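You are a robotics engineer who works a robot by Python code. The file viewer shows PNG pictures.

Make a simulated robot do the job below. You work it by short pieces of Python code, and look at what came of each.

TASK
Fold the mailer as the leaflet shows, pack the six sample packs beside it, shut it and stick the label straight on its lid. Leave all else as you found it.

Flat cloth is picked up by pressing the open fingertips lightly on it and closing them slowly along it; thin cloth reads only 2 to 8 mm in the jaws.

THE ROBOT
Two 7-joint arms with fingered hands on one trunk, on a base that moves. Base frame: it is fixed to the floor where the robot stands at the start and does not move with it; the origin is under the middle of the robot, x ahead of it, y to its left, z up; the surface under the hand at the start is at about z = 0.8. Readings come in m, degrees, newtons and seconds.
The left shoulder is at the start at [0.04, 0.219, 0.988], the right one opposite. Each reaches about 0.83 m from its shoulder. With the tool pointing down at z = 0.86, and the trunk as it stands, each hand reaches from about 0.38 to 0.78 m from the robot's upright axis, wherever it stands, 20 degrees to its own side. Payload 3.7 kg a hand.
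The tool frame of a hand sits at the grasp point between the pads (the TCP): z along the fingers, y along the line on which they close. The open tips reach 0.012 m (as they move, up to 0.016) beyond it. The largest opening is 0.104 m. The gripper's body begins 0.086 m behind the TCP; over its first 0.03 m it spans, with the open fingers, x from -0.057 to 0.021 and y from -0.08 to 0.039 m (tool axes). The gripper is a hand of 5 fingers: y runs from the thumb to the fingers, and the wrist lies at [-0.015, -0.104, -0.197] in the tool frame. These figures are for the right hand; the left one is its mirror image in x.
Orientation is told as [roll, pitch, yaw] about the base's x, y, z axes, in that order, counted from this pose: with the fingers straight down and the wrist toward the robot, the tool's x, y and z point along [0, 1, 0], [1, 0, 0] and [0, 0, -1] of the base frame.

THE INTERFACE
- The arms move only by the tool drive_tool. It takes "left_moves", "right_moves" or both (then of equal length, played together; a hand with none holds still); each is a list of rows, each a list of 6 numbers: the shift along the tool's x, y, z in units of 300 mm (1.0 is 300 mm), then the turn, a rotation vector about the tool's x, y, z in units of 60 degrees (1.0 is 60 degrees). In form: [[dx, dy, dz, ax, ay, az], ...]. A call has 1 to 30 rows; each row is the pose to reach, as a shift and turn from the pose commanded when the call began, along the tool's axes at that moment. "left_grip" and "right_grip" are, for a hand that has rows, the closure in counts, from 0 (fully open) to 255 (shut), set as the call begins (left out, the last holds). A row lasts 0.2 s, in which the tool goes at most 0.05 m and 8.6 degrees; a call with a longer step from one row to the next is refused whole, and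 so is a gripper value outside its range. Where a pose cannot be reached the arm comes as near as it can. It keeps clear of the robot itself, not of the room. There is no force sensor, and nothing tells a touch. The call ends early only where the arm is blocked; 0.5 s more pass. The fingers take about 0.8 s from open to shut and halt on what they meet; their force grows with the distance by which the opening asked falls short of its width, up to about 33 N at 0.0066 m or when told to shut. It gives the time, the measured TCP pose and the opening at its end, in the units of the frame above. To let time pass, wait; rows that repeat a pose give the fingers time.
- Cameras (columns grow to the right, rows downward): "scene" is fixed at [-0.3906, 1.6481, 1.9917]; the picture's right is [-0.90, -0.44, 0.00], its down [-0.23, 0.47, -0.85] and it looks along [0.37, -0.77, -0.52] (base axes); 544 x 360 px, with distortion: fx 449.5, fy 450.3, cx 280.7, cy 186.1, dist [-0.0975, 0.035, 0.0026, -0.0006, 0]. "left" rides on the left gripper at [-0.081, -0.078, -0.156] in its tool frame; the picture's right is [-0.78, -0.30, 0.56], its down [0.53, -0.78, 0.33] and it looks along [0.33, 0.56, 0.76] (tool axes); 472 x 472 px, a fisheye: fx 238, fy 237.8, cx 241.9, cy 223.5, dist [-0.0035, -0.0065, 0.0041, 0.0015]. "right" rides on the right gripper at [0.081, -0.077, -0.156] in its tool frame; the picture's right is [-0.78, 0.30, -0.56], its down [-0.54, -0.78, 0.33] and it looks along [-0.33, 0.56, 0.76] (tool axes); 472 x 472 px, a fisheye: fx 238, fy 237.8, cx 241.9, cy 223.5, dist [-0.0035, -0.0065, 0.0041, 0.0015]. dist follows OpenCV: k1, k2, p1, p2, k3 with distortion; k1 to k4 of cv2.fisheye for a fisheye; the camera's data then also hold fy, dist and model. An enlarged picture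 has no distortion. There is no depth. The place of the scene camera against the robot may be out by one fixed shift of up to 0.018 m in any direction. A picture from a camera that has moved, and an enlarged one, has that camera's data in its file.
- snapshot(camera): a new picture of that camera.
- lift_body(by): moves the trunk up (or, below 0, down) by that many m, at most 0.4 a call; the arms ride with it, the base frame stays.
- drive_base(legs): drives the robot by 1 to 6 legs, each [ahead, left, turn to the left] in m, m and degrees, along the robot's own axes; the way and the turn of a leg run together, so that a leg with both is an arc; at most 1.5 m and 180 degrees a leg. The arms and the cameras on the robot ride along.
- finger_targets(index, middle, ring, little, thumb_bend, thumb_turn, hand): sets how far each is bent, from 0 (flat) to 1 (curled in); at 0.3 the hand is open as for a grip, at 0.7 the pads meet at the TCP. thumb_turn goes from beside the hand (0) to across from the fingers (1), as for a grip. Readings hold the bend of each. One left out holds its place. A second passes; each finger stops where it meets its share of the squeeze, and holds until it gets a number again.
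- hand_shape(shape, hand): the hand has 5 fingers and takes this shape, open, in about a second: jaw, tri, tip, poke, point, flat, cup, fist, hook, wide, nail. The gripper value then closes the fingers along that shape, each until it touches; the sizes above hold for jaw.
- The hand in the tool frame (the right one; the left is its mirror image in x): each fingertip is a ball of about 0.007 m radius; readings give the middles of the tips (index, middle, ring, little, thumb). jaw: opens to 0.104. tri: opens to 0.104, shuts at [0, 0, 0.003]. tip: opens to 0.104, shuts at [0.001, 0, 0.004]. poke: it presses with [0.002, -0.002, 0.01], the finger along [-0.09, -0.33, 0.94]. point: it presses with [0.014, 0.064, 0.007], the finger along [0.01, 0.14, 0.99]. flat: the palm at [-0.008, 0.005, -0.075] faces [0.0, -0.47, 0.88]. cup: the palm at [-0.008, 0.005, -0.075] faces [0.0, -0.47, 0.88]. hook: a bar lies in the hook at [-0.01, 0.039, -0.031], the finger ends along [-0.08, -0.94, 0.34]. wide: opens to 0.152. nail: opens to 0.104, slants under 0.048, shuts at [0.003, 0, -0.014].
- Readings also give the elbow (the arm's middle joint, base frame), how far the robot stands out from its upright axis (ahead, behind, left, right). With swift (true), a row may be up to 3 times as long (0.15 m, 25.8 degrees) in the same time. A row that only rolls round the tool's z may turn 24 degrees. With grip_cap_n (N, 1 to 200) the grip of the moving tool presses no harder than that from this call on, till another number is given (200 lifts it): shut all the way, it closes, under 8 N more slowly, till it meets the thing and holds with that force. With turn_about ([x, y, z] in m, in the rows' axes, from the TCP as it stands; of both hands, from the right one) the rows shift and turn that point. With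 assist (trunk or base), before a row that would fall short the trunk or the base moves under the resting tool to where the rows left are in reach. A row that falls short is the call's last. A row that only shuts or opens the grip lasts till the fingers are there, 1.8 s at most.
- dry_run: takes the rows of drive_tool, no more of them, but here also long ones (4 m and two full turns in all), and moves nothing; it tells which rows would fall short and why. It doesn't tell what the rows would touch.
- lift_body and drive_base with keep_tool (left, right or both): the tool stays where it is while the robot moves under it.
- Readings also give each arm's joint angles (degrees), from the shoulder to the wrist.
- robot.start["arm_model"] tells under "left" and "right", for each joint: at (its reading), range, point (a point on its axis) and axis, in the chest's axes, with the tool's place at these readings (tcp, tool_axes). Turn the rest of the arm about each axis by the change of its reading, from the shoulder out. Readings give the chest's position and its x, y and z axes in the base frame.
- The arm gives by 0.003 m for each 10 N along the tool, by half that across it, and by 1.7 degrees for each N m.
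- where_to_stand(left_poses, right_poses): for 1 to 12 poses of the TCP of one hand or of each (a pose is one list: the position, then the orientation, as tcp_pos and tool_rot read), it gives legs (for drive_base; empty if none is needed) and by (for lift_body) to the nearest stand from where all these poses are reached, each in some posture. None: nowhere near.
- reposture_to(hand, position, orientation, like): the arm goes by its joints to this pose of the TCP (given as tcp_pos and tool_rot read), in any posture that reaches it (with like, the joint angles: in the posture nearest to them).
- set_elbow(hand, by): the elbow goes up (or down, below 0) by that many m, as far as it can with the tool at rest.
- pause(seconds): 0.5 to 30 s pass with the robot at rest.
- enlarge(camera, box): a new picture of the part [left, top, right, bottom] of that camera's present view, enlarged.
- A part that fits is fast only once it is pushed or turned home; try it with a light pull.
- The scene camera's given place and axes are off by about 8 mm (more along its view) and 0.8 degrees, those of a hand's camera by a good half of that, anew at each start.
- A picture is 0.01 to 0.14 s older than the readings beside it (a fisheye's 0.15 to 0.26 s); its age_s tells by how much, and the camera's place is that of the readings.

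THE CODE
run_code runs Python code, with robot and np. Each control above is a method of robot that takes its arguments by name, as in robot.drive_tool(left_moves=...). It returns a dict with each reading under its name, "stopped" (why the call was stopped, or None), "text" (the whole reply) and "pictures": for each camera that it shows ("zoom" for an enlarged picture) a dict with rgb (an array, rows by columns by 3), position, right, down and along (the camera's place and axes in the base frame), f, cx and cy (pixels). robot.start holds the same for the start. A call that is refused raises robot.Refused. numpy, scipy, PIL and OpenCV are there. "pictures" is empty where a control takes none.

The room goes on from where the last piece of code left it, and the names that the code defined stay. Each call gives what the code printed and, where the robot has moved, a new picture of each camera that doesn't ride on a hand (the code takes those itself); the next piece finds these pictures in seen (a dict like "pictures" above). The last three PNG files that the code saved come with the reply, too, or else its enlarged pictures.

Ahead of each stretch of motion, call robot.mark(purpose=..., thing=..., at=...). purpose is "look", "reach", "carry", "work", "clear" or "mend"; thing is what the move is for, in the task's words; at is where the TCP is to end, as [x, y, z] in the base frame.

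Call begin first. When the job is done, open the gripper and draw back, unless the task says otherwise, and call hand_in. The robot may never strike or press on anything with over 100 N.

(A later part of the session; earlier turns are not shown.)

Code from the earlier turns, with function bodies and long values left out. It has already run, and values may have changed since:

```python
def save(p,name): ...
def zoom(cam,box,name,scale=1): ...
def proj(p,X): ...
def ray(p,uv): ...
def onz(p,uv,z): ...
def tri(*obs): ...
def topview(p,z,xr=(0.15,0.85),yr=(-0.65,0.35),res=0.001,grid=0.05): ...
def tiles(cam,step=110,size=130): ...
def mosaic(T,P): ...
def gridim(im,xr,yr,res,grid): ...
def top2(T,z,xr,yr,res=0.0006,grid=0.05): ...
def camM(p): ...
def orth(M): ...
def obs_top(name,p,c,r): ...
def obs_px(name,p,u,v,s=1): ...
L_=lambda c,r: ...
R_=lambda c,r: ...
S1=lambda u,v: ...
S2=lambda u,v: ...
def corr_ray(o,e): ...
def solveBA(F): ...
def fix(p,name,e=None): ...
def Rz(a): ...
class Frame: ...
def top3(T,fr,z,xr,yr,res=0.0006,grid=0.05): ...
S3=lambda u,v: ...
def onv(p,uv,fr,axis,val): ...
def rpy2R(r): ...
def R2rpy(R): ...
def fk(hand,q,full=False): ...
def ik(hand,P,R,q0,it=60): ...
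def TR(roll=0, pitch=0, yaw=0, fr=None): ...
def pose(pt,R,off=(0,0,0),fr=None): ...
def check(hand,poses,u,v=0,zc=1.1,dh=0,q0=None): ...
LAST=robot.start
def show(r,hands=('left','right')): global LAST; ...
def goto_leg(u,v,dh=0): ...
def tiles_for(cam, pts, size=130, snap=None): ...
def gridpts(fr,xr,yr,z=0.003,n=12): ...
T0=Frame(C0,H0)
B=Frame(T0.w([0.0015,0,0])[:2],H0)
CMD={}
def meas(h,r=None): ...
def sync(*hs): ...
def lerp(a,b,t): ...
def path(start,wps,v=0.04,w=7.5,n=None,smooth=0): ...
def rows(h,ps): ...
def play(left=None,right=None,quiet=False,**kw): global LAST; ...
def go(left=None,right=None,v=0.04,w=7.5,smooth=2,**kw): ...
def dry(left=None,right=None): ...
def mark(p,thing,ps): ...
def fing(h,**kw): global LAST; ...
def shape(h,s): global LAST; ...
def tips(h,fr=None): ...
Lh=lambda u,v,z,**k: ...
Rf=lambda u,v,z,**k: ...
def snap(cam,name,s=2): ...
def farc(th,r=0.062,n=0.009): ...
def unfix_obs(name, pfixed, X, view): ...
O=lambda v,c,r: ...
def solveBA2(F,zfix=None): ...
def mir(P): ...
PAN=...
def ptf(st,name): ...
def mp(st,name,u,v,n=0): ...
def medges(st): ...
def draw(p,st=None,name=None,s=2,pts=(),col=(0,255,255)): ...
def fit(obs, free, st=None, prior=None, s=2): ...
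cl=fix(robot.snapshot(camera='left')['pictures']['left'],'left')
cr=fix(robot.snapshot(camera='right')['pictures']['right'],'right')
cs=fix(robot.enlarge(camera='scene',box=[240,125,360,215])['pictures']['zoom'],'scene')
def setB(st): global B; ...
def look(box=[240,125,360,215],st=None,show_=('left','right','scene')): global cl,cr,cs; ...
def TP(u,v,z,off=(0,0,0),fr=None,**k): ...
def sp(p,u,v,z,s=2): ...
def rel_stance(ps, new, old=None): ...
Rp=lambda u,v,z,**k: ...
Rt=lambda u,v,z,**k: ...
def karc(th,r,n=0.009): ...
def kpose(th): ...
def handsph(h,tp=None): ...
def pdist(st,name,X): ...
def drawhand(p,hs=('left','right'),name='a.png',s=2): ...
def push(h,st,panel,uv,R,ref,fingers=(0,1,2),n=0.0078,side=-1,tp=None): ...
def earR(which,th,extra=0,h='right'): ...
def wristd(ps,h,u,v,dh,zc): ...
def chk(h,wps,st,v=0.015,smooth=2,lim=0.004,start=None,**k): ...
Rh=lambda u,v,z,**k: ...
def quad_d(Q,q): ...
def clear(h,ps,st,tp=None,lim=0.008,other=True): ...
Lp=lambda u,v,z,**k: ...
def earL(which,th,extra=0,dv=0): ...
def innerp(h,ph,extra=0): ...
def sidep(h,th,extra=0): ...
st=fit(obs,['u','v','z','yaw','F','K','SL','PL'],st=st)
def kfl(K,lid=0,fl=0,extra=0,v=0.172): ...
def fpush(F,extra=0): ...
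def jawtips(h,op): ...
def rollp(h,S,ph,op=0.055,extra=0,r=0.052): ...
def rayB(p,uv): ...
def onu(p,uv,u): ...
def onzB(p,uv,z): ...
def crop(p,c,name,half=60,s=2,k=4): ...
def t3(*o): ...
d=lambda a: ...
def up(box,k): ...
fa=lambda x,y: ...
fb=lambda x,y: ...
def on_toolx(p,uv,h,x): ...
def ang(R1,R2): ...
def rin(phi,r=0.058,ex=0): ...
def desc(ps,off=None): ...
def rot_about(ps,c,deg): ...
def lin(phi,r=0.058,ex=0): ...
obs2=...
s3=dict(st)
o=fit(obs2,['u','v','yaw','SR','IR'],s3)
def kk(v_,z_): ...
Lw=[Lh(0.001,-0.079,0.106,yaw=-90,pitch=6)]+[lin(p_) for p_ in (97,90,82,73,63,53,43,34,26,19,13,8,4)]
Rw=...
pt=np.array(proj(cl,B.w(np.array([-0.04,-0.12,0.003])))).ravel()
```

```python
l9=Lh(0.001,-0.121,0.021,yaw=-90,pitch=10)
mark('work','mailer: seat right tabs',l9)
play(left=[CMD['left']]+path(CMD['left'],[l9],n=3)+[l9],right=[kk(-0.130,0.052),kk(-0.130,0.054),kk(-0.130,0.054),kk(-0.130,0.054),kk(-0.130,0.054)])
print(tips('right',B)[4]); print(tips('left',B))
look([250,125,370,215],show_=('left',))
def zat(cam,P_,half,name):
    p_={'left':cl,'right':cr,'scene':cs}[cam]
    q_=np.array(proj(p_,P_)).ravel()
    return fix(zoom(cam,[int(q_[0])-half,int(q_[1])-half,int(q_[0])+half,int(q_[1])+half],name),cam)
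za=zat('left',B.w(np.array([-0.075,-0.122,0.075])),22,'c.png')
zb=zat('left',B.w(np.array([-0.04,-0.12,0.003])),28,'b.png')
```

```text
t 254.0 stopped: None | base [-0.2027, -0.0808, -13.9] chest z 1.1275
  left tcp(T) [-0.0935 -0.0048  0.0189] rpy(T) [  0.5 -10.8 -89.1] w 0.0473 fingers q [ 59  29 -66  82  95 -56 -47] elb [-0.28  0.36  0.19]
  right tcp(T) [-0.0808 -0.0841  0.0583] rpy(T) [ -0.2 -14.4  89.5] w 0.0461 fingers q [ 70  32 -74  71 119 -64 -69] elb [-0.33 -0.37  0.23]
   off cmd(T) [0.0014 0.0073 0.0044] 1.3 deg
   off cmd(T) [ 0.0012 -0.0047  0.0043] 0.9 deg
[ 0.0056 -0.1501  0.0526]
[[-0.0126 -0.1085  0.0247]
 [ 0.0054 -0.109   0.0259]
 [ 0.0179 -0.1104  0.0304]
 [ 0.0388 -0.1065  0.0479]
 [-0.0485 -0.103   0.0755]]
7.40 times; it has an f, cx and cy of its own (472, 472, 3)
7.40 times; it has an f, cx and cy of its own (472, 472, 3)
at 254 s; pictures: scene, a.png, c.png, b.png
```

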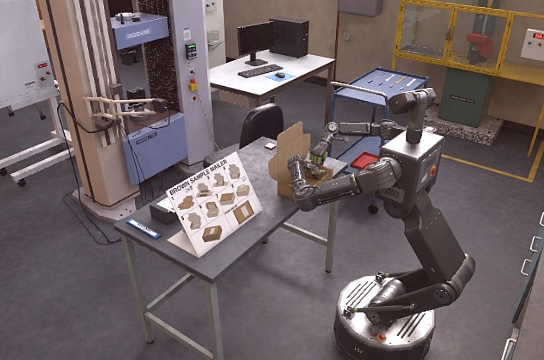

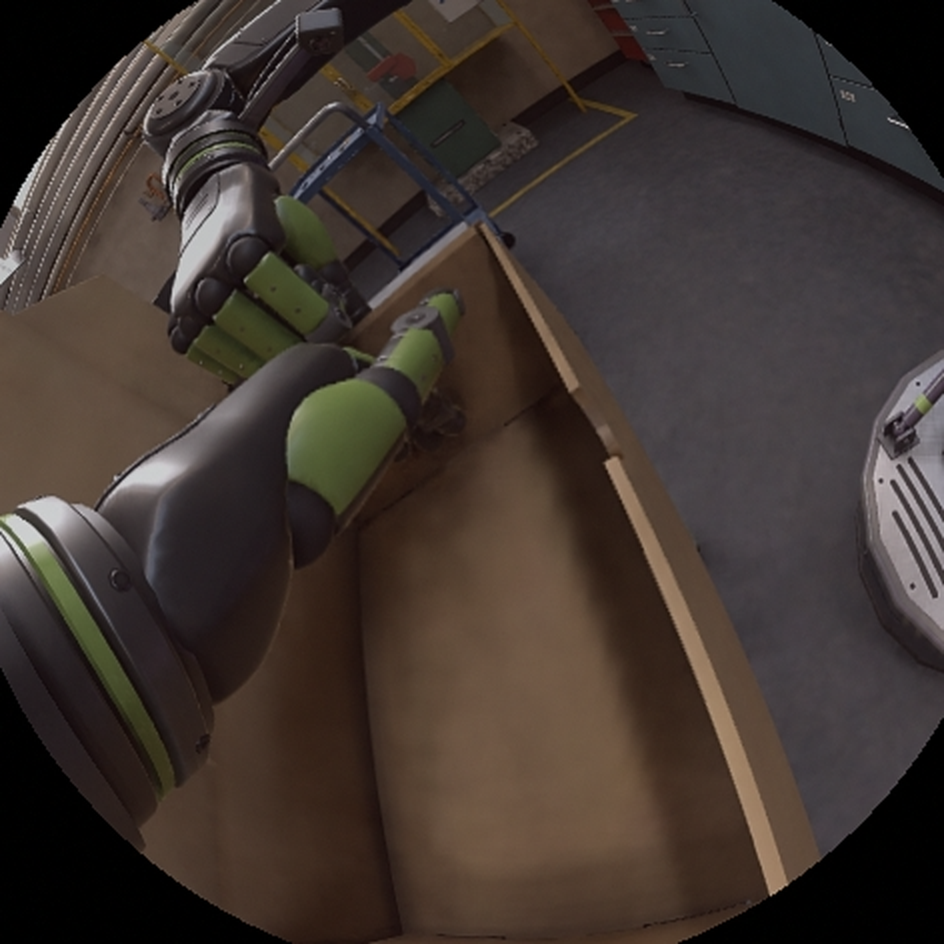

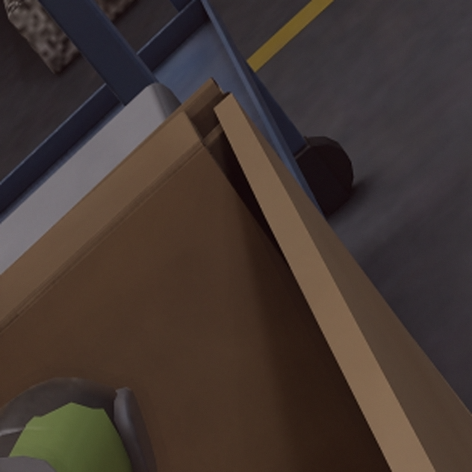

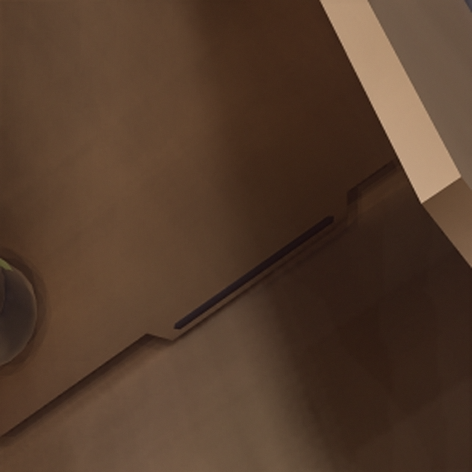

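```python
look([280,150,340,195],show_=('right','scene'))
za=fix(zoom('right',[200,195,300,295],'a.png'),'right')
print(B.l(meas('right')[0]),B.l(CMD['right'][0]),LAST['right_fingertips'][4]); print(B.l(meas('left')[0]),B.l(CMD['left'][0]),LAST['left_fingertips'][:3])
```

```text
4.50 times; it has an f, cx and cy of its own (472, 472, 3)
[ 0.0041 -0.1347  0.0583] [ 0.003 -0.13   0.054] [-0.0016, -0.0163, 0.0017]
[-0.0084 -0.0553  0.0189] [-0.0098 -0.0625  0.0145] [[-0.005, 0.0533, 0.0042], [0.013, 0.0543, 0.0033], [0.0255, 0.0566, -0.0007]]
at 254 s; pictures: b.png, c.png, a.png
```

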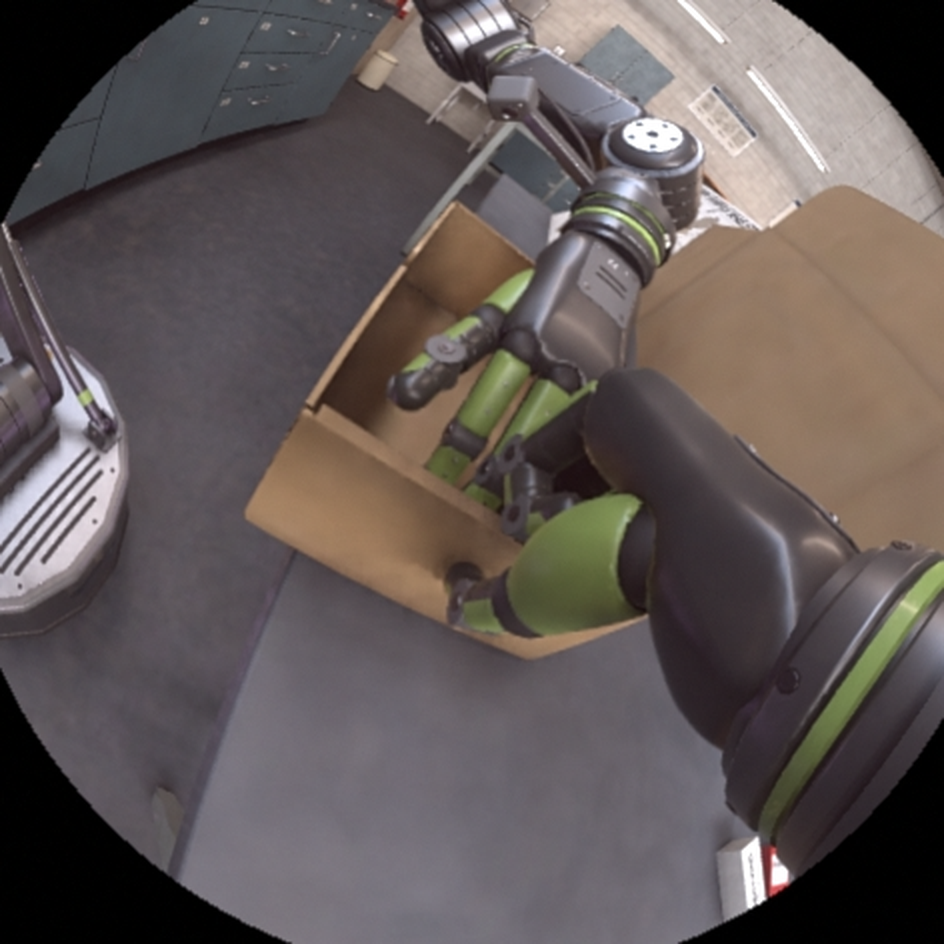

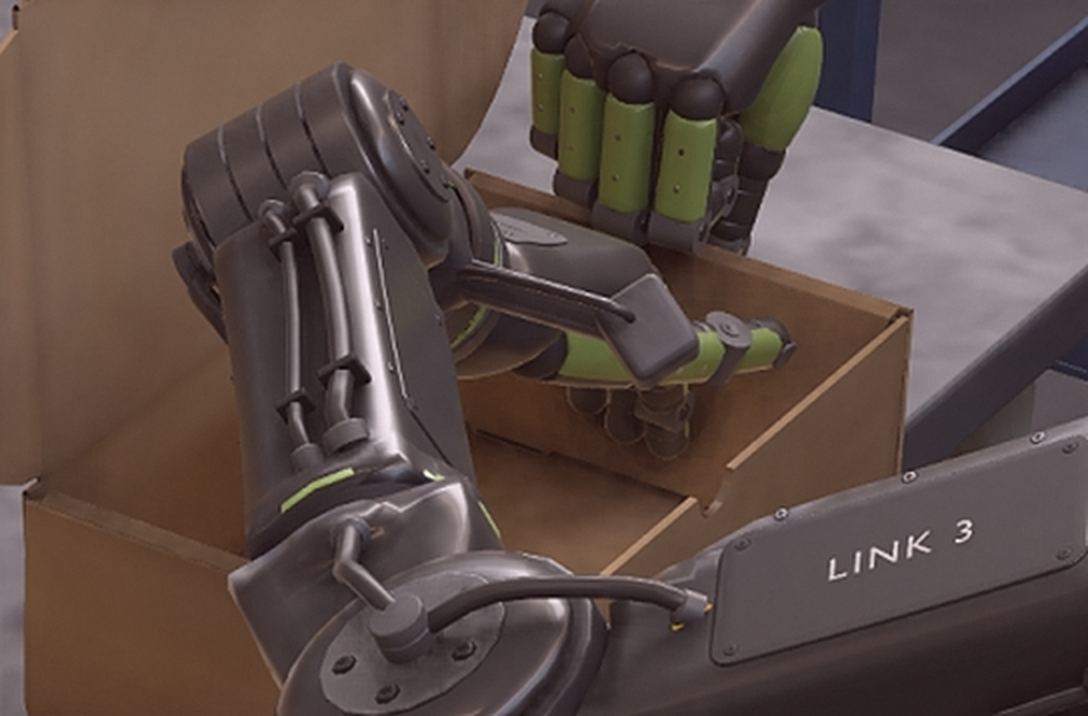

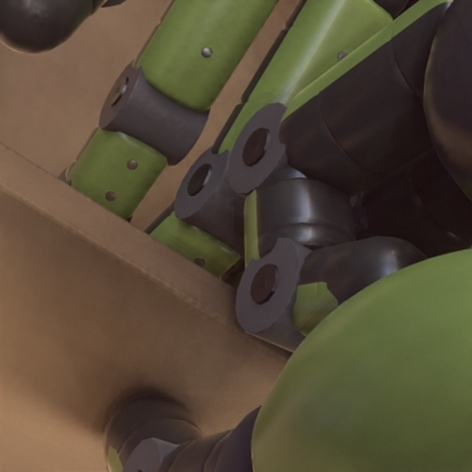

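```python
l10=Lh(0.001,-0.122,0.031,yaw=-90,pitch=10)
l11=Lh(0.001,-0.125,0.034,yaw=-90,pitch=10)
mark('work','mailer: seat right tabs',l11)
play(left=path(CMD['left'],[l10],n=2)+path(l10,[l11],n=2),right=[kk(-0.130,0.053),kk(-0.129,0.052),kk(-0.128,0.052),kk(-0.128,0.052)])
print(tips('right',B)[4]); print(tips('left',B))
look([250,125,370,215],show_=('left',))
za=zat('left',B.w(np.array([-0.075,-0.13,0.075])),22,'c.png')
zb=zat('left',B.w(np.array([-0.04,-0.127,0.003])),28,'b.png')
```

```text
t 255.3 stopped: None | base [-0.2028, -0.0808, -13.9] chest z 1.1285
  left tcp(T) [-0.094  -0.0062  0.0254] rpy(T) [ -0.2  -9.4 -89.2] w 0.0453 fingers q [ 61  28 -67  83  94 -58 -44] elb [-0.27  0.35  0.19]
  right tcp(T) [-0.0802 -0.0845  0.058 ] rpy(T) [ -0.5 -14.1  89.6] w 0.0464 fingers q [ 70  32 -74  71 119 -64 -69] elb [-0.33 -0.37  0.24]
   off cmd(T) [ 0.0009  0.0099 -0.0021] 0.9 deg
   off cmd(T) [ 0.0017 -0.007   0.006 ] 1.2 deg
[ 0.0051 -0.1511  0.0516]
[[-0.0153 -0.1145  0.0334]
 [ 0.006  -0.1152  0.0318]
 [ 0.0184 -0.1177  0.0367]
 [ 0.0384 -0.1088  0.0526]
 [-0.0484 -0.1056  0.0813]]
7.40 times; it has an f, cx and cy of its own (472, 472, 3)
7.40 times; it has an f, cx and cy of its own (472, 472, 3)
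at 255 s; pictures: scene, a.png, c.png, b.png
```

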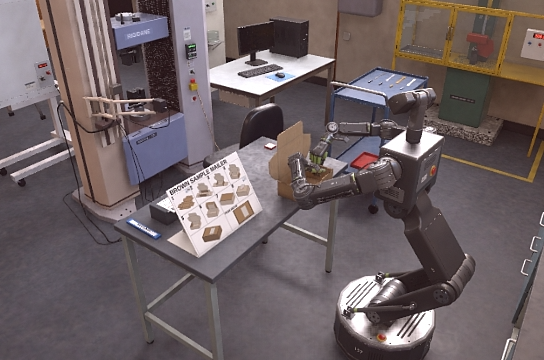

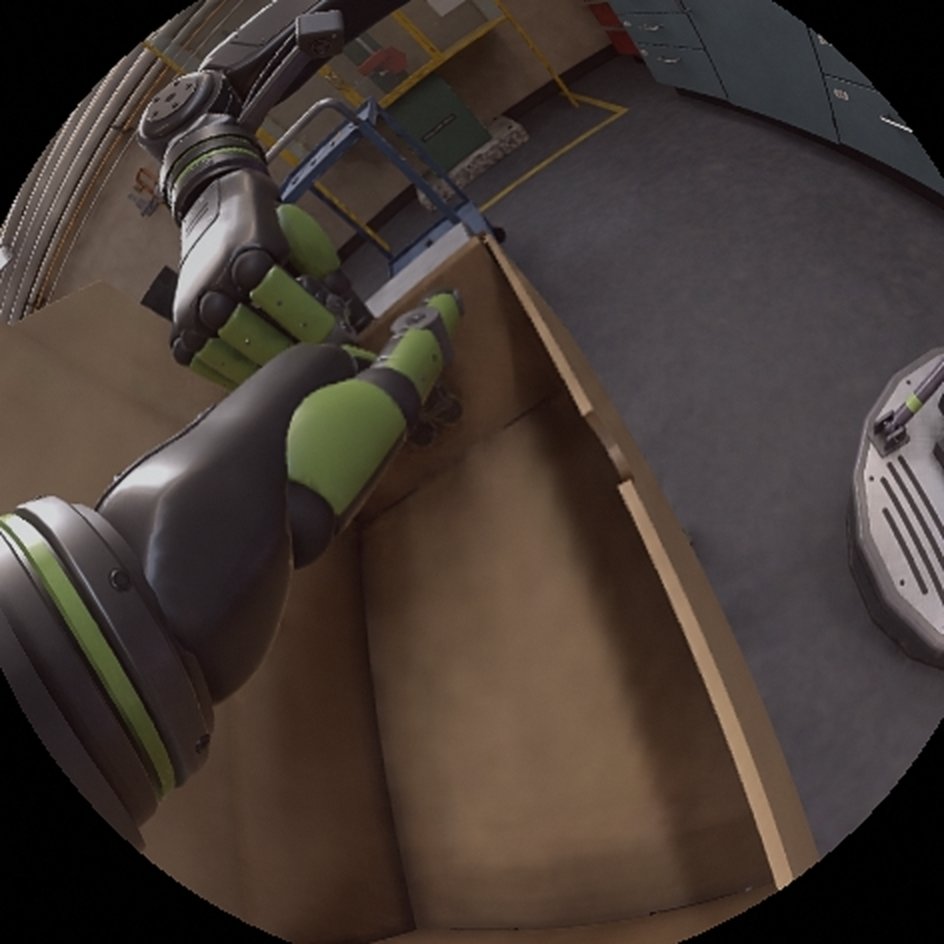

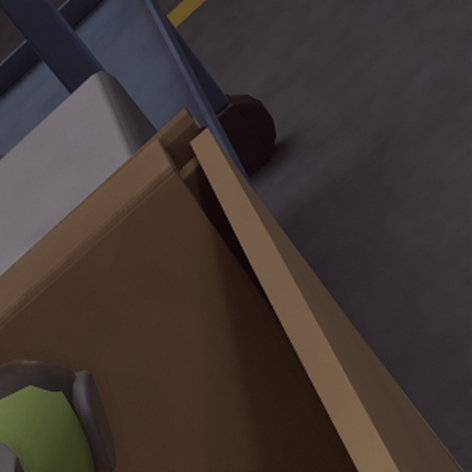

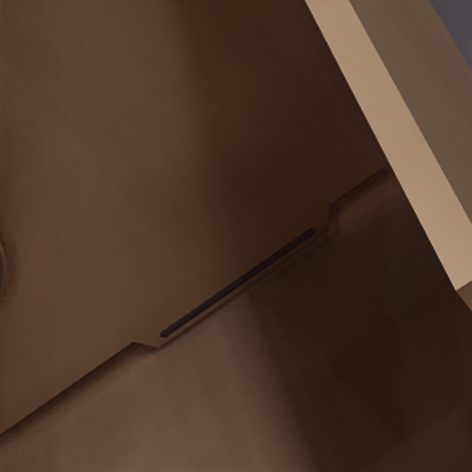

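```python
look([280,150,340,195],show_=())
za=fix(zoom('left',[225,105,265,145],'a.png'),'left')
zb=fix(zoom('left',[150,140,210,200],'b.png'),'left')
zc2=fix(zoom('right',[135,185,175,225],'c.png'),'right')
print(B.l(za['position']),B.l(zc2['position']))
```

```text
7.40 times; it has an f, cx and cy of its own (472, 472, 3)
6.81 times; it has an f, cx and cy of its own (472, 472, 3)
7.40 times; it has an f, cx and cy of its own (472, 472, 3)
[-0.0943  0.0471  0.1649] [-0.0793 -0.2432  0.19  ]
at 255 s; pictures: a.png, b.png, c.png
```

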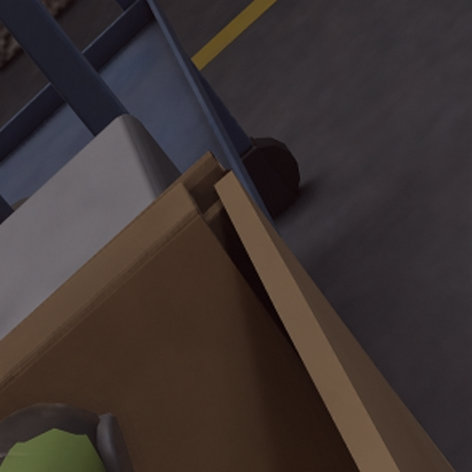

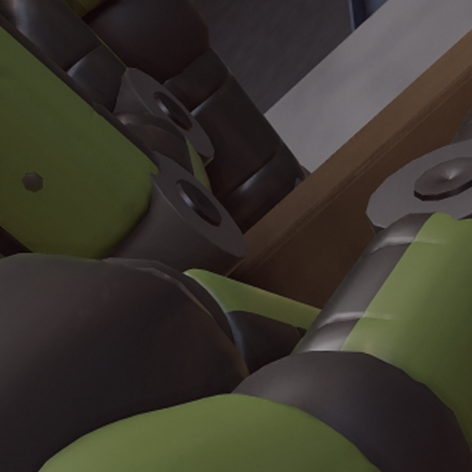

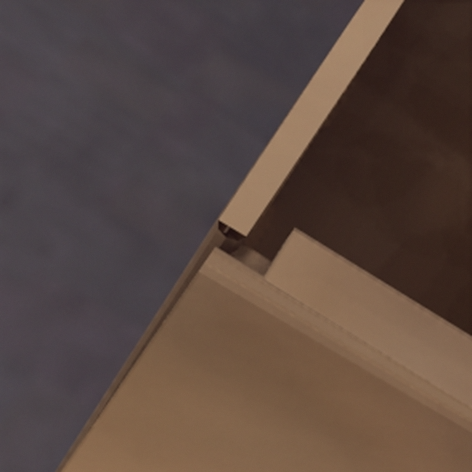

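```python
print('S corner',t3((za,(210,152)),(zc2,(216,247))))
print('spine inner',t3((za,(200,213)),(zc2,(295,228))))
print('F inner',t3((za,(215,186)),(zc2,(246,236))),'F outer',t3((za,(232,172)),(zc2,(219,220))))
zb=zat('left',B.w(np.array([-0.04,-0.127,0.003])),28,'b.png')
print('tab tips',onzB(zb,d((158,347)),0.0045),onzB(zb,d((325,233)),0.0045))
print('left base corner',onzB(cl,(415,928),0.0045),'left slot',onzB(cl,(650,913),0.0045),onzB(cl,(748,888),0.0045))
print('base corner R',onzB(cr,(245,516),0.002),onzB(cr,(531,660),0.002))
```

```text
S corner (array([-0.0792, -0.146 ,  0.0828]), ([0.0008, 0.0008],))
spine inner (array([-0.0752, -0.1388,  0.0817]), ([0.0008, 0.0008],))
F inner (array([-0.0779, -0.142 ,  0.0814]), ([0.0008, 0.0008],)) F outer (array([-0.0801, -0.1421,  0.0813]), ([0.0008, 0.0008],))
7.40 times; it has an f, cx and cy of its own (472, 472, 3)
Traceback (most recent call last):
  File "code163", line 5, in <module>
    print('tab tips',onzB(zb,d((158,347)),0.0045),onzB(zb,d((325,233)),0.0045))
                     ~~~~^^^^^^^^^^^^^^^^^^^^^^^^
  File "code73", line 8, in onzB
    o,d=rayB(p,uv); return o+d*(z-o[2])/d[2]
        ~~~~^^^^^^
  File "code73", line 4, in rayB
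    o,d=ray(p,h2(*uv)); return B.l(o),d@B.R
              ~~^^^^^
TypeError: 'tuple' object is not callable
at 255 s; pictures: b.png
```

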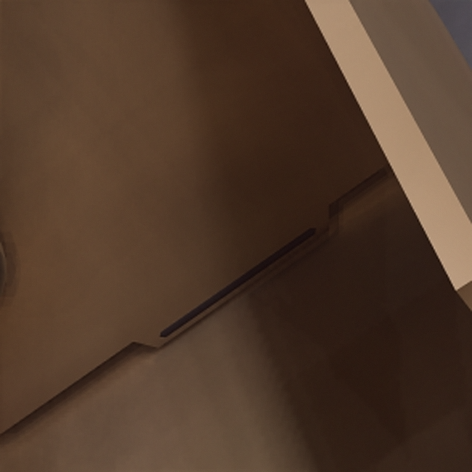

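```python
h2=lambda a,b:((a-0.5)/2,(b-0.5)/2)
print('tab tips',onzB(zb,d((158,347)),0.0045),onzB(zb,d((325,233)),0.0045))
print('base corner R',onzB(cr,(245,516),0.002),onzB(cr,(531,660),0.002))
p_=T0.l(B.w(np.array([0.003,-0.0155,0]))); st.update(u=p_[0],v=p_[1],SR=90,PR=98,IR=68); setB(st)
print(tips('left',B),tips('right',B)[4])
TH=np.array([0.0,-0.012,0.002])
l12=Lh(0.0,-0.103,0.021,yaw=-90,pitch=21)
r12=TP(0.001,-0.134,0.048,off=TH,yaw=90,pitch=24)
print(desc(l12),desc(r12))
dry(left=[l12],right=[r12])
print(clear('left',l12,st))
```

```text
tab tips [-0.0245 -0.1173  0.0045] [-0.052  -0.1174  0.0045]
base corner R [-0.0791 -0.1428  0.002 ] [ 0.0865 -0.1415  0.002 ]
[[-0.0183 -0.099   0.0334]
 [ 0.003  -0.0997  0.0318]
 [ 0.0154 -0.1022  0.0367]
 [ 0.0354 -0.0933  0.0526]
 [-0.0514 -0.0901  0.0813]] [ 0.0021 -0.1356  0.0516]
tcp [-0.011 -0.047  0.003] y [ 0.   -0.93  0.36] z [ 0.   -0.36 -0.93] tcp [ 0.001 -0.124  0.055] y [0.   0.91 0.41] z [ 0.    0.41 -0.91]
every row is in reach
left fingertips at the last pose, as now bent (base frame): [[0.272, -0.246, 0.825], [0.293, -0.25, 0.826], [0.304, -0.252, 0.83], [0.327, -0.244, 0.844], [0.242, -0.221, 0.871]]
right fingertips at the last pose, as now bent (base frame): [[0.28, -0.298, 0.909], [0.293, -0.302, 0.91], [0.307, -0.308, 0.912], [0.32, -0.313, 0.916], [0.288, -0.286, 0.85]]
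['IR~f2 -3', 'HAND f1~f1 15']
at 255 s; pictures: scene
```

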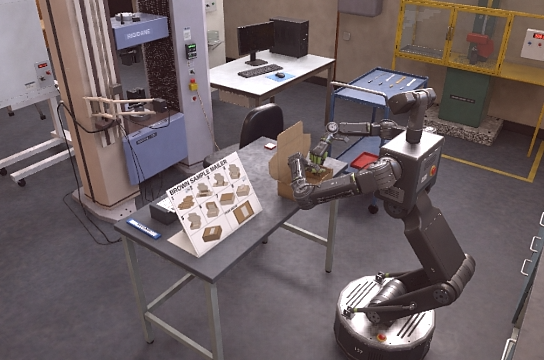

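```python
r12=TP(0.001,-0.135,0.050,off=TH,yaw=90,pitch=24)
mark('mend','mailer: seat right tabs',l12)
go(left=[l12],right=[r12],v=0.008,w=4)
print(tips('right',B)[4],LAST['right_fingertips'][4]); print(tips('left',B),LAST['left_fingertips'][:3])
look([250,125,370,215],show_=('left','right'))
zb=zat('left',B.w(np.array([-0.04,-0.11,0.003])),28,'c.png')
```

```text
t 256.7 stopped: None | base [-0.2027, -0.0808, -13.9] chest z 1.1278
  left tcp(T) [-0.0946 -0.01    0.0059] rpy(T) [ -0.  -21.5 -90. ] w 0.0458 fingers q [ 52  30 -61  79 105 -53 -61] elb [-0.3   0.36  0.16]
  right tcp(T) [-0.0782 -0.0927  0.0564] rpy(T) [ -0.1 -23.8  89.7] w 0.0451 fingers q [ 64  33 -68  68 126 -66 -78] elb [-0.34 -0.38  0.21]
   off cmd(T) [-0.0017  0.0018  0.0025] 0.5 deg
   off cmd(T) [ 0.0028 -0.0029 -0.0003] 0.5 deg
[ 0.0059 -0.1393  0.0493] [-0.0022, -0.0134, 0.0018]
[[-0.0182 -0.1009  0.0244]
 [ 0.003  -0.103   0.0272]
 [ 0.0139 -0.1028  0.0298]
 [ 0.0342 -0.0908  0.0438]
 [-0.0528 -0.0806  0.0706]] [[-0.0056, 0.0588, 0.0033], [0.0156, 0.0617, 0.0014], [0.0265, 0.0625, -0.0011]]
7.40 times; it has an f, cx and cy of its own (472, 472, 3)
at 257 s; pictures: scene, a.png, b.png, c.png
```

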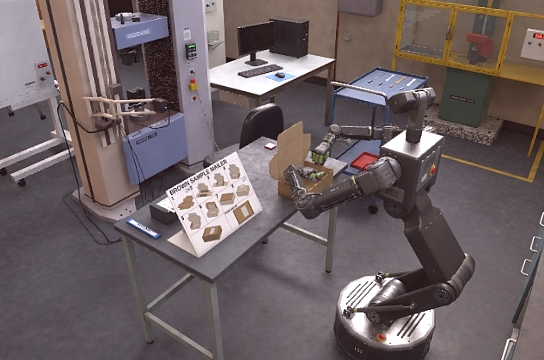

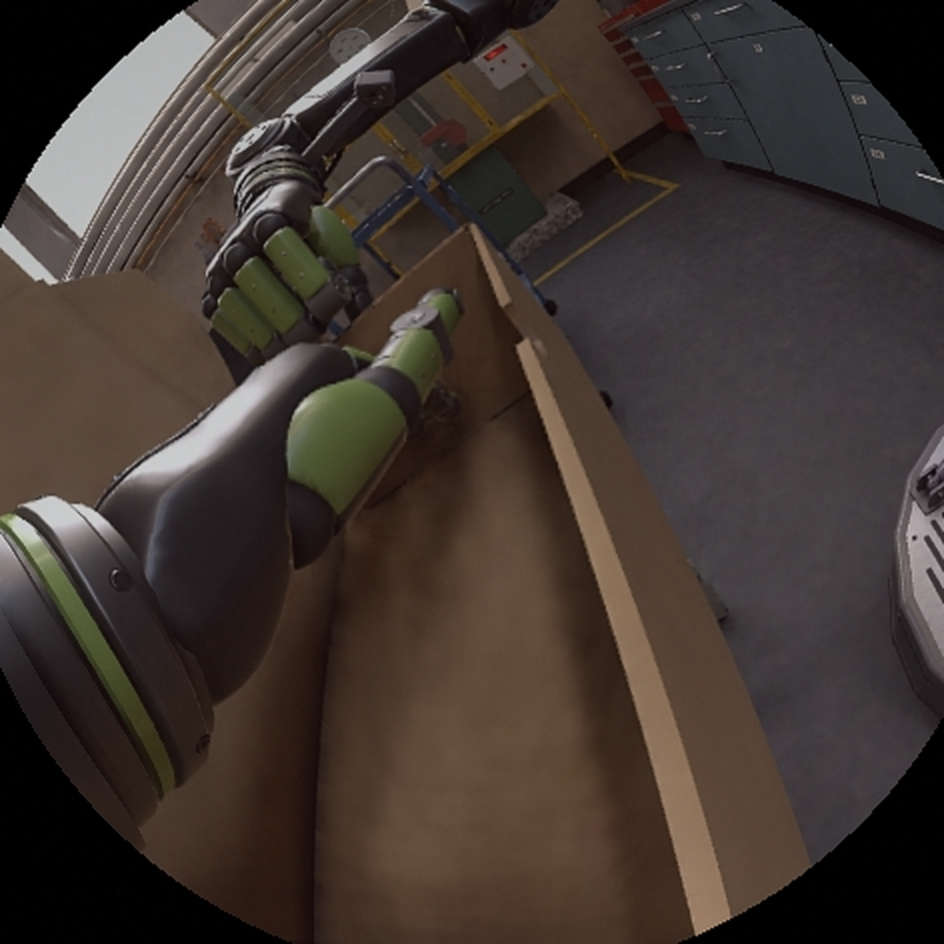

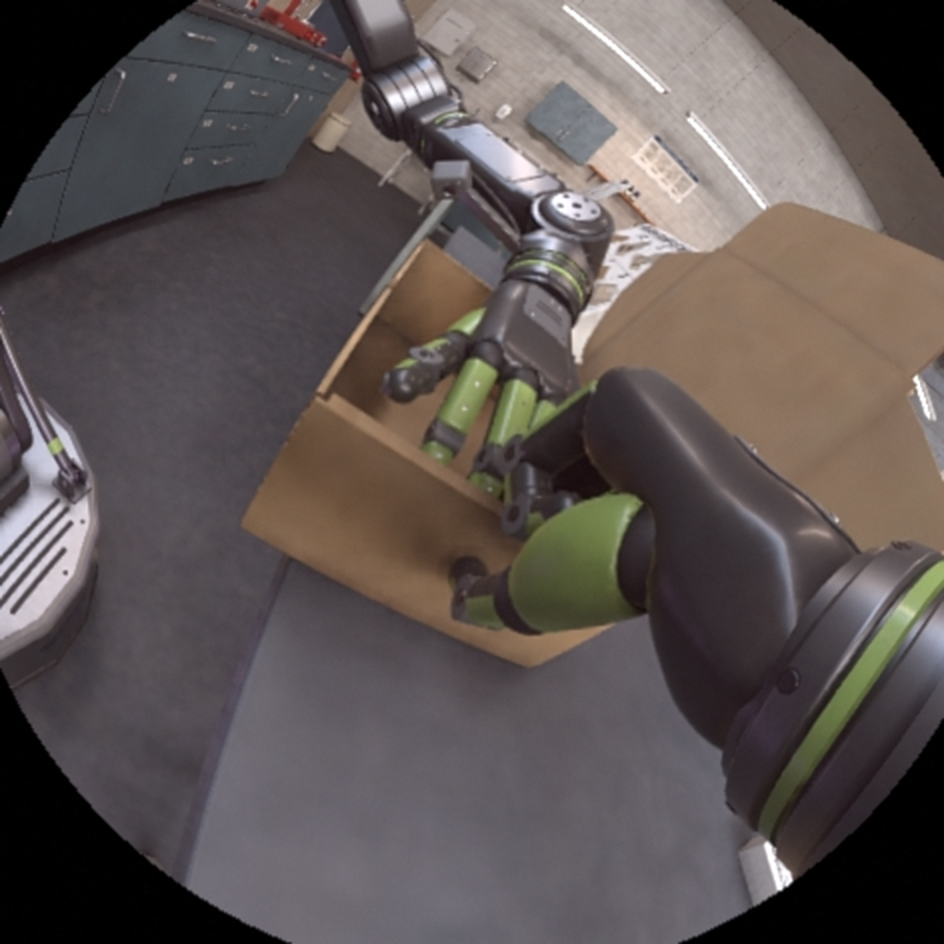

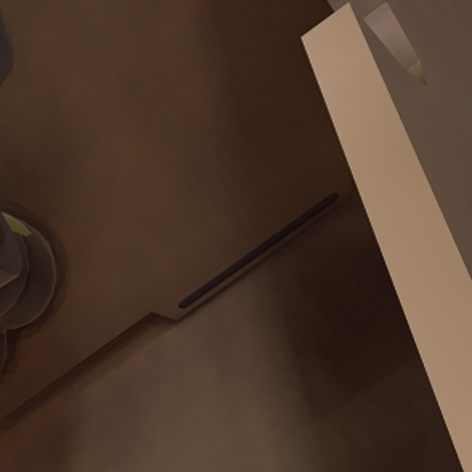

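```python
l13=Lh(0.002,-0.117,0.028,yaw=-90,pitch=21)
r13=TP(0.000,-0.131,0.049,off=TH,yaw=90,pitch=24)
mark('work','mailer: seat right tabs',l13)
go(left=[l13],right=[r13],v=0.004,w=4)
print(tips('right',B)[4],LAST['right_fingertips'][4]); print(tips('left',B),LAST['left_fingertips'][:3])
look([250,125,370,215],show_=('right',))
zb=zat('left',B.w(np.array([-0.035,-0.12,0.003])),28,'c.png')
za=zat('left',B.w(np.array([-0.075,-0.13,0.078])),20,'a.png')
```

```text
t 258.6 stopped: None | base [-0.2027, -0.0808, -13.9] chest z 1.1278
  left tcp(T) [-0.0908 -0.0197  0.0113] rpy(T) [ -0.1 -20.9 -89.8] w 0.0456 fingers q [ 53  28 -61  78 104 -53 -59] elb [-0.29  0.35  0.16]
  right tcp(T) [-0.0781 -0.0934  0.0583] rpy(T) [ -0.3 -23.6  89.6] w 0.0465 fingers q [ 64  34 -68  68 126 -66 -78] elb [-0.34 -0.38  0.21]
   off cmd(T) [0.     0.0061 0.0009] 0.1 deg
   off cmd(T) [ 0.0038 -0.0076  0.0026] 0.8 deg
[ 0.0071 -0.1429  0.0499] [-0.0035, -0.0165, 0.002]
[[-0.0146 -0.1092  0.0294]
 [-0.0025 -0.1095  0.0255]
 [ 0.0182 -0.1091  0.031 ]
 [ 0.0381 -0.1001  0.0493]
 [-0.0489 -0.0911  0.0757]] [[-0.0059, 0.0573, 0.0025], [0.0062, 0.0562, 0.0063], [0.0269, 0.0578, 0.0009]]
7.40 times; it has an f, cx and cy of its own (472, 472, 3)
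7.40 times; it has an f, cx and cy of its own (472, 472, 3)
at 259 s; pictures: scene, b.png, c.png, a.png
```

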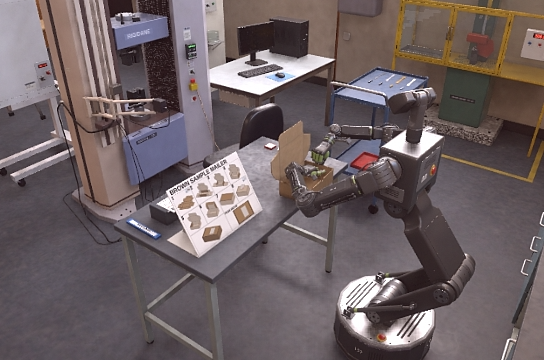

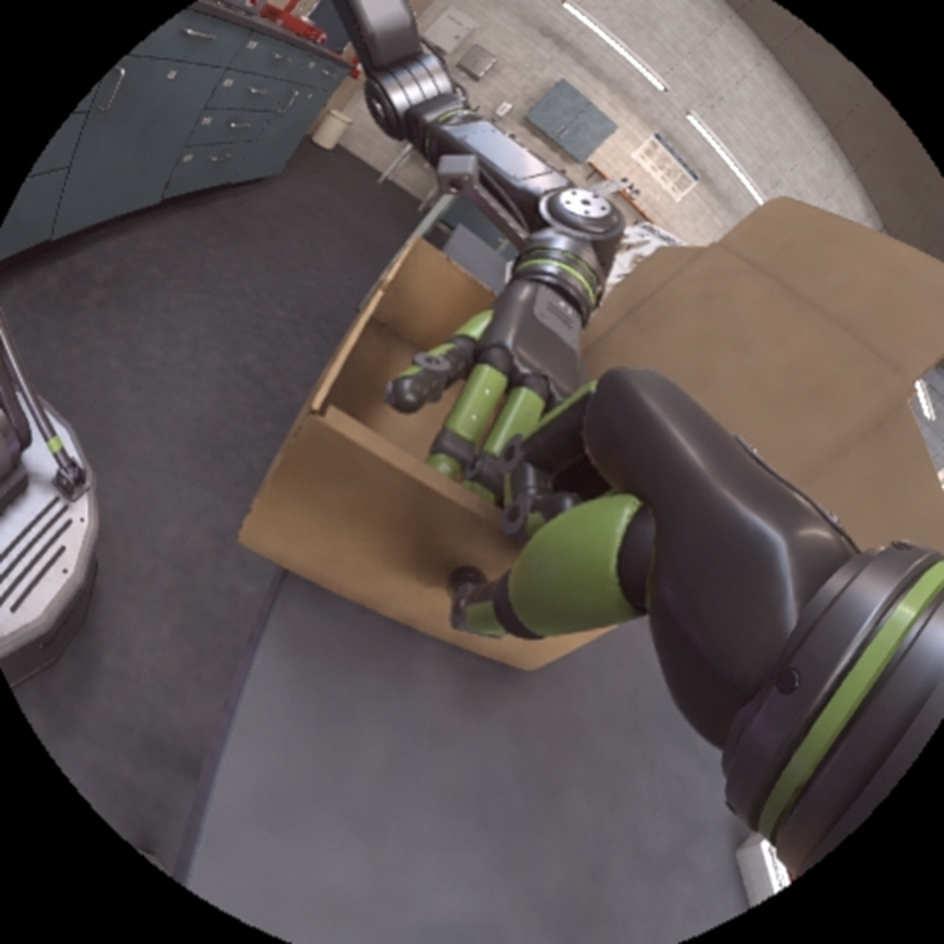

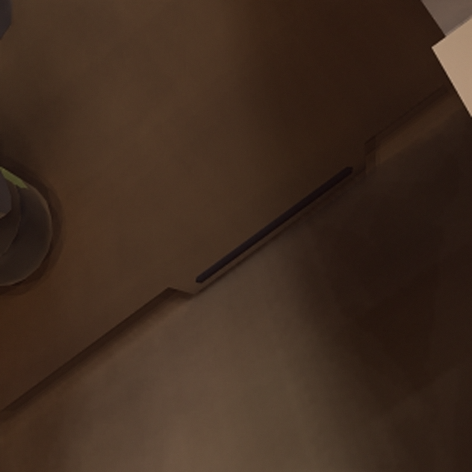

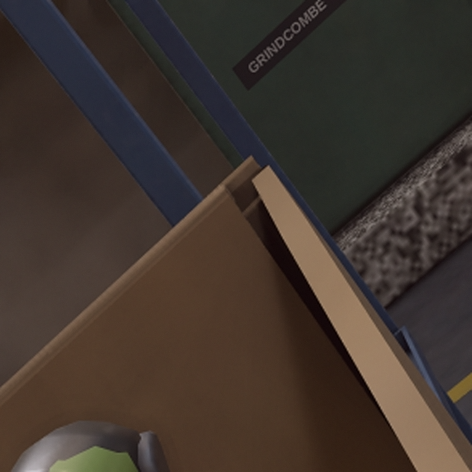

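```python
za=fix(zoom('left',[222,100,252,130],'a.png'),'left')
zc2=fix(zoom('right',[143,188,177,222],'c.png'),'right')
zb=zat('left',B.w(np.array([-0.035,-0.12,0.003])),28,'b.png')
print('tab tips',onzB(zb,d((191,295)),0.0045),onzB(zb,d((363,175)),0.0045))
print('base corner R',onzB(cr,(240,542),0.002),onzB(cr,(529,671),0.002))
```

```text
7.40 times; it has an f, cx and cy of its own (472, 472, 3)
7.40 times; it has an f, cx and cy of its own (472, 472, 3)
7.40 times; it has an f, cx and cy of its own (472, 472, 3)
tab tips [-0.0276 -0.1129  0.0045] [-0.0557 -0.1129  0.0045]
base corner R [-0.0772 -0.1387  0.002 ] [ 0.0847 -0.1314  0.002 ]
at 259 s; pictures: a.png, c.png, b.png
```

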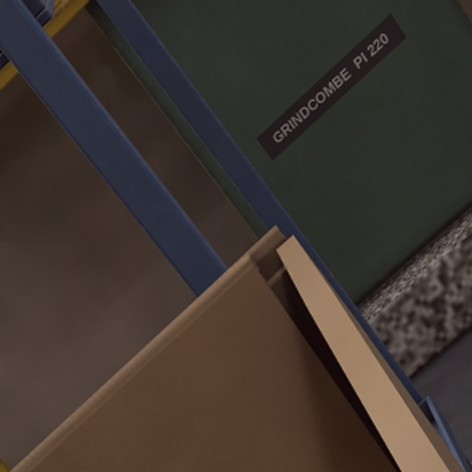

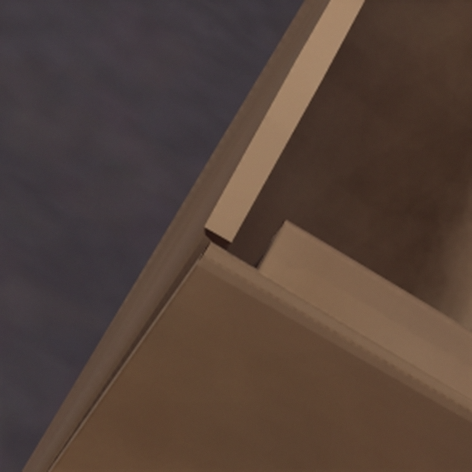

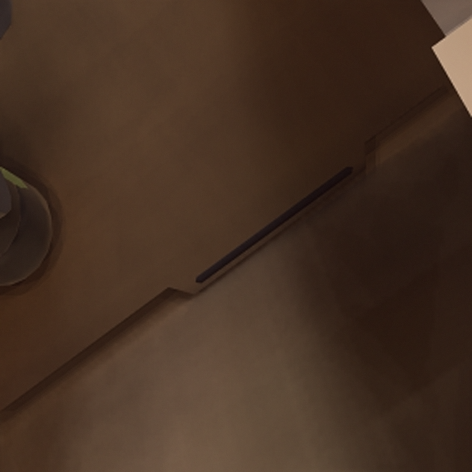

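```python
print(st)
look()
```

```text
{'u': np.float64(-0.08219191733889304), 'v': np.float64(0.03505478337082858), 'z': 0, 'yaw': np.float64(0.1266193990494955), 'pitch': 0, 'roll': 0, 'F': 89, 'K': 87.5, 'lid': 1, 'tuck': 0.0, 'eFL': 90, 'eKL': 90, 'flL': 4, 'SL': 90, 'PL': 88, 'IL': 92, 'eFR': 89, 'eKR': 89, 'flR': 0.0, 'SR': 90, 'PR': 98, 'IR': 68}
at 259 s; pictures: a.png, b.png, c.png
```

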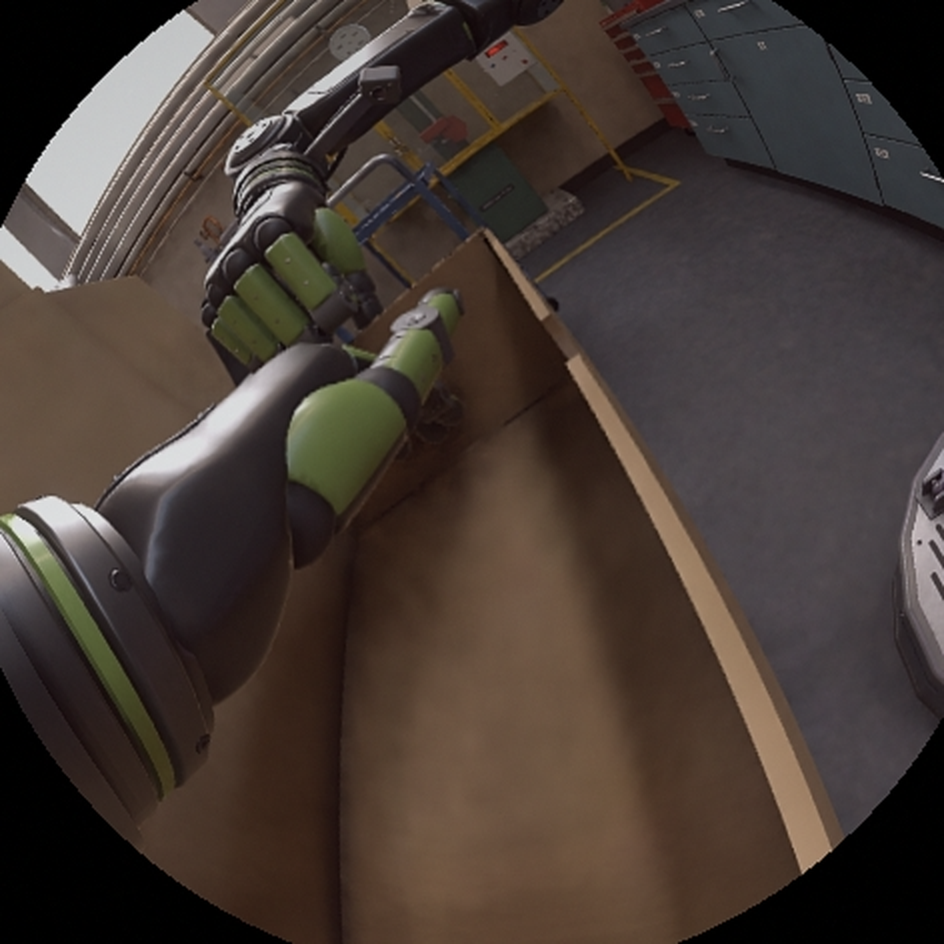

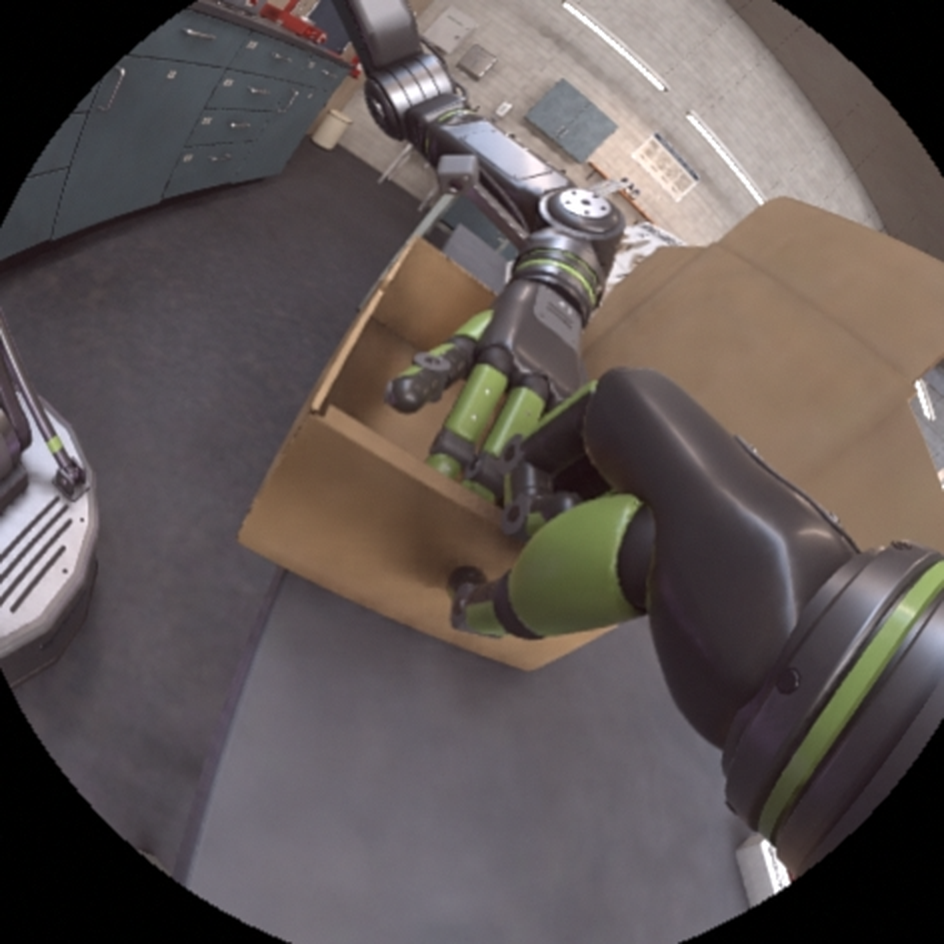

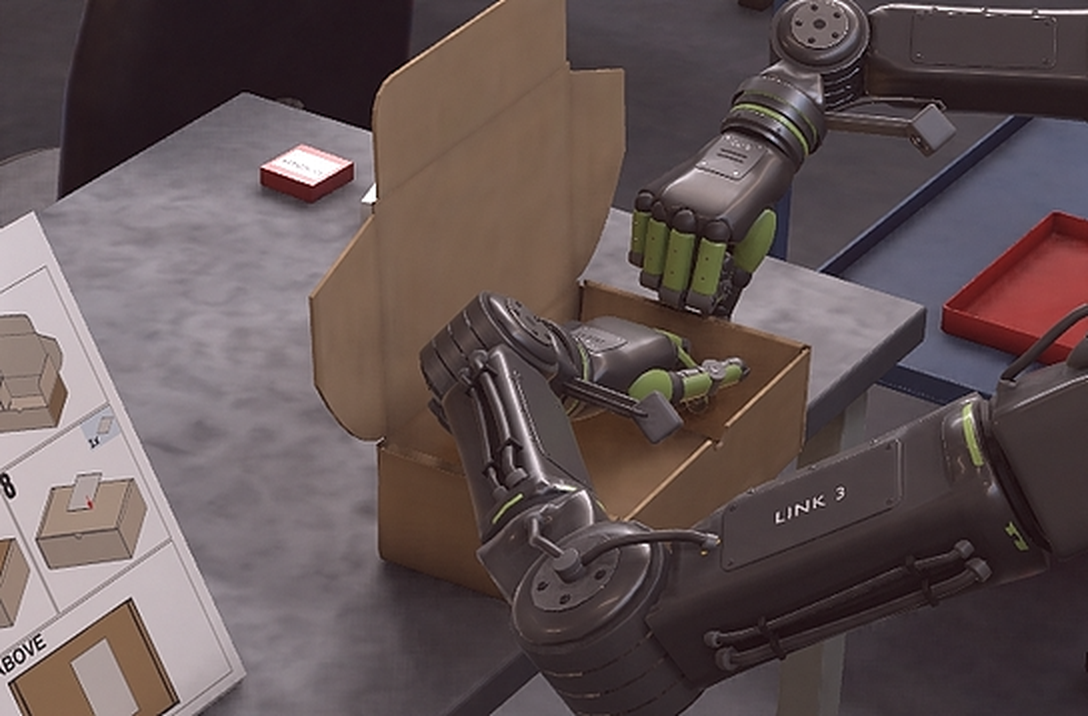

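```python
za=zat('left',B.w([-0.045,-0.115,0.005]),40,'z1.png')
zb=zat('left',B.w([-0.078,-0.128,0.08]),30,'z2.png')
zc=zat('right',B.w([-0.078,-0.128,0.08]),30,'z3.png')
for h in ('left','right'):
    print(h,'tips',tips(h).round(4),'off',(meas(h)[0]-CMD[h][0])@B.R, LAST[h+'_bend'])
print(PAN.keys())
for k in PAN: print(k,PAN[k])
```

```text
5.66 times; it has an f, cx and cy of its own (472, 472, 3)
6.26 times; it has an f, cx and cy of its own (472, 472, 3)
6.71 times; it has an f, cx and cy of its own (472, 472, 3)
left tips [[-0.0146 -0.1092  0.0294]
 [-0.0025 -0.1095  0.0255]
 [ 0.0182 -0.1091  0.031 ]
 [ 0.0381 -0.1001  0.0493]
 [-0.0489 -0.0911  0.0757]] off [0.     0.0061 0.0009] [0.32, 0.32, 0.31, 0.32, 0.34, 0.2]
right tips [[-0.0018 -0.1562  0.1092]
 [ 0.0126 -0.1587  0.1098]
 [ 0.0271 -0.1626  0.1128]
 [ 0.0408 -0.1654  0.1166]
 [ 0.0071 -0.1429  0.0499]] off [ 0.0038 -0.0077  0.0026] [1.0, 1.0, 1.0, 1.0, 0.36, 1.0]
dict_keys(['base', 'F', 'K', 'lid', 'tuck', 'eFL', 'eKL', 'flL', 'SL', 'PL', 'IL', 'eFR', 'eKR', 'flR', 'SR', 'PR', 'IR'])
base (None, None, None, [(-0.082, -0.129), (0.082, -0.129), (0.082, 0.129), (-0.082, 0.129)])
F ('base', (-0.082, 0), (0, 1), [(-0.082, -0.1255), (-0.159, -0.1255), (-0.159, -0.011), (-0.149, 0), (-0.159, 0.011), (-0.159, 0.1255), (-0.082, 0.1255)])
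K ('base', (0.082, 0), (0, -1), [(0.082, -0.1255), (0.1595, -0.1255), (0.1595, 0.1255), (0.082, 0.1255)])
lid ('K', (0.1595, 0), (0, -1), [(0.1595, -0.118), (0.319, -0.118), (0.319, 0.118), (0.1595, 0.118)])
tuck ('lid', (0.319, 0), (0, -1), [(0.319, -0.1125), (0.372, -0.1125), (0.386, -0.107), (0.3915, -0.093), (0.3915, 0.093), (0.386, 0.107), (0.372, 0.1125), (0.319, 0.1125)])
eFL ('F', (0, 0.1255), (1, 0), [(-0.0845, 0.1255), (-0.0845, 0.2), (-0.087, 0.2026), (-0.1415, 0.2026), (-0.1535, 0.178), (-0.157, 0.1255)])
eKL ('K', (0, 0.1255), (1, 0), [(0.0845, 0.1255), (0.0845, 0.2), (0.087, 0.2026), (0.1415, 0.2026), (0.1535, 0.178), (0.157, 0.1255)])
flL ('lid', (0, 0.118), (1, 0), [(0.162, 0.118), (0.165, 0.131), (0.18, 0.152), (0.205, 0.172), (0.23, 0.186), (0.288, 0.186), (0.312, 0.118)])
SL ('base', (0, 0.129), (1, 0), [(-0.0825, 0.129), (-0.0825, 0.207), (0.0825, 0.207), (0.0825, 0.129)])
PL ('SL', (0, 0.207), (1, 0), [(-0.079, 0.207), (-0.079, 0.2135), (0.079, 0.2135), (0.079, 0.207)])
IL ('PL', (0, 0.2135), (1, 0), [(-0.079, 0.2135), (-0.0755, 0.289), (-0.058, 0.289), (-0.057, 0.292), (-0.029, 0.292), (-0.028, 0.289), (0.028, 0.289), (0.029, 0.292), (0.057, 0.292), (0.058, 0.289), (0.0755, 0.289), (0.079, 0.2135)])
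eFR ('F', (0, -0.1255), (-1, 0), [(-0.0845, -0.1255), (-0.0845, -0.2), (-0.087, -0.2026), (-0.1415, -0.2026), (-0.1535, -0.178), (-0.157, -0.1255)])
eKR ('K', (0, -0.1255), (-1, 0), [(0.0845, -0.1255), (0.0845, -0.2), (0.087, -0.2026), (0.1415, -0.2026), (0.1535, -0.178), (0.157, -0.1255)])
flR ('lid', (0, -0.118), (-1, 0), [(0.162, -0.118), (0.165, -0.131), (0.18, -0.152), (0.205, -0.172), (0.23, -0.186), (0.288, -0.186), (0.312, -0.118)])
SR ('base', (0, -0.129), (-1, 0), [(-0.0825, -0.129), (-0.0825, -0.207), (0.0825, -0.207), (0.0825, -0.129)])
PR ('SR', (0, -0.207), (-1, 0), [(-0.079, -0.207), (-0.079, -0.2135), (0.079, -0.2135), (0.079, -0.207)])
IR ('PR', (0, -0.2135), (-1, 0), [(-0.079, -0.2135), (-0.0755, -0.289), (-0.058, -0.289), (-0.057, -0.292), (-0.029, -0.292), (-0.028, -0.289), (0.028, -0.289), (0.029, -0.292), (0.057, -0.292), (0.058, -0.289), (0.0755, -0.289), (0.079, -0.2135)])
at 259 s; pictures: z1.png, z2.png, z3.png
```

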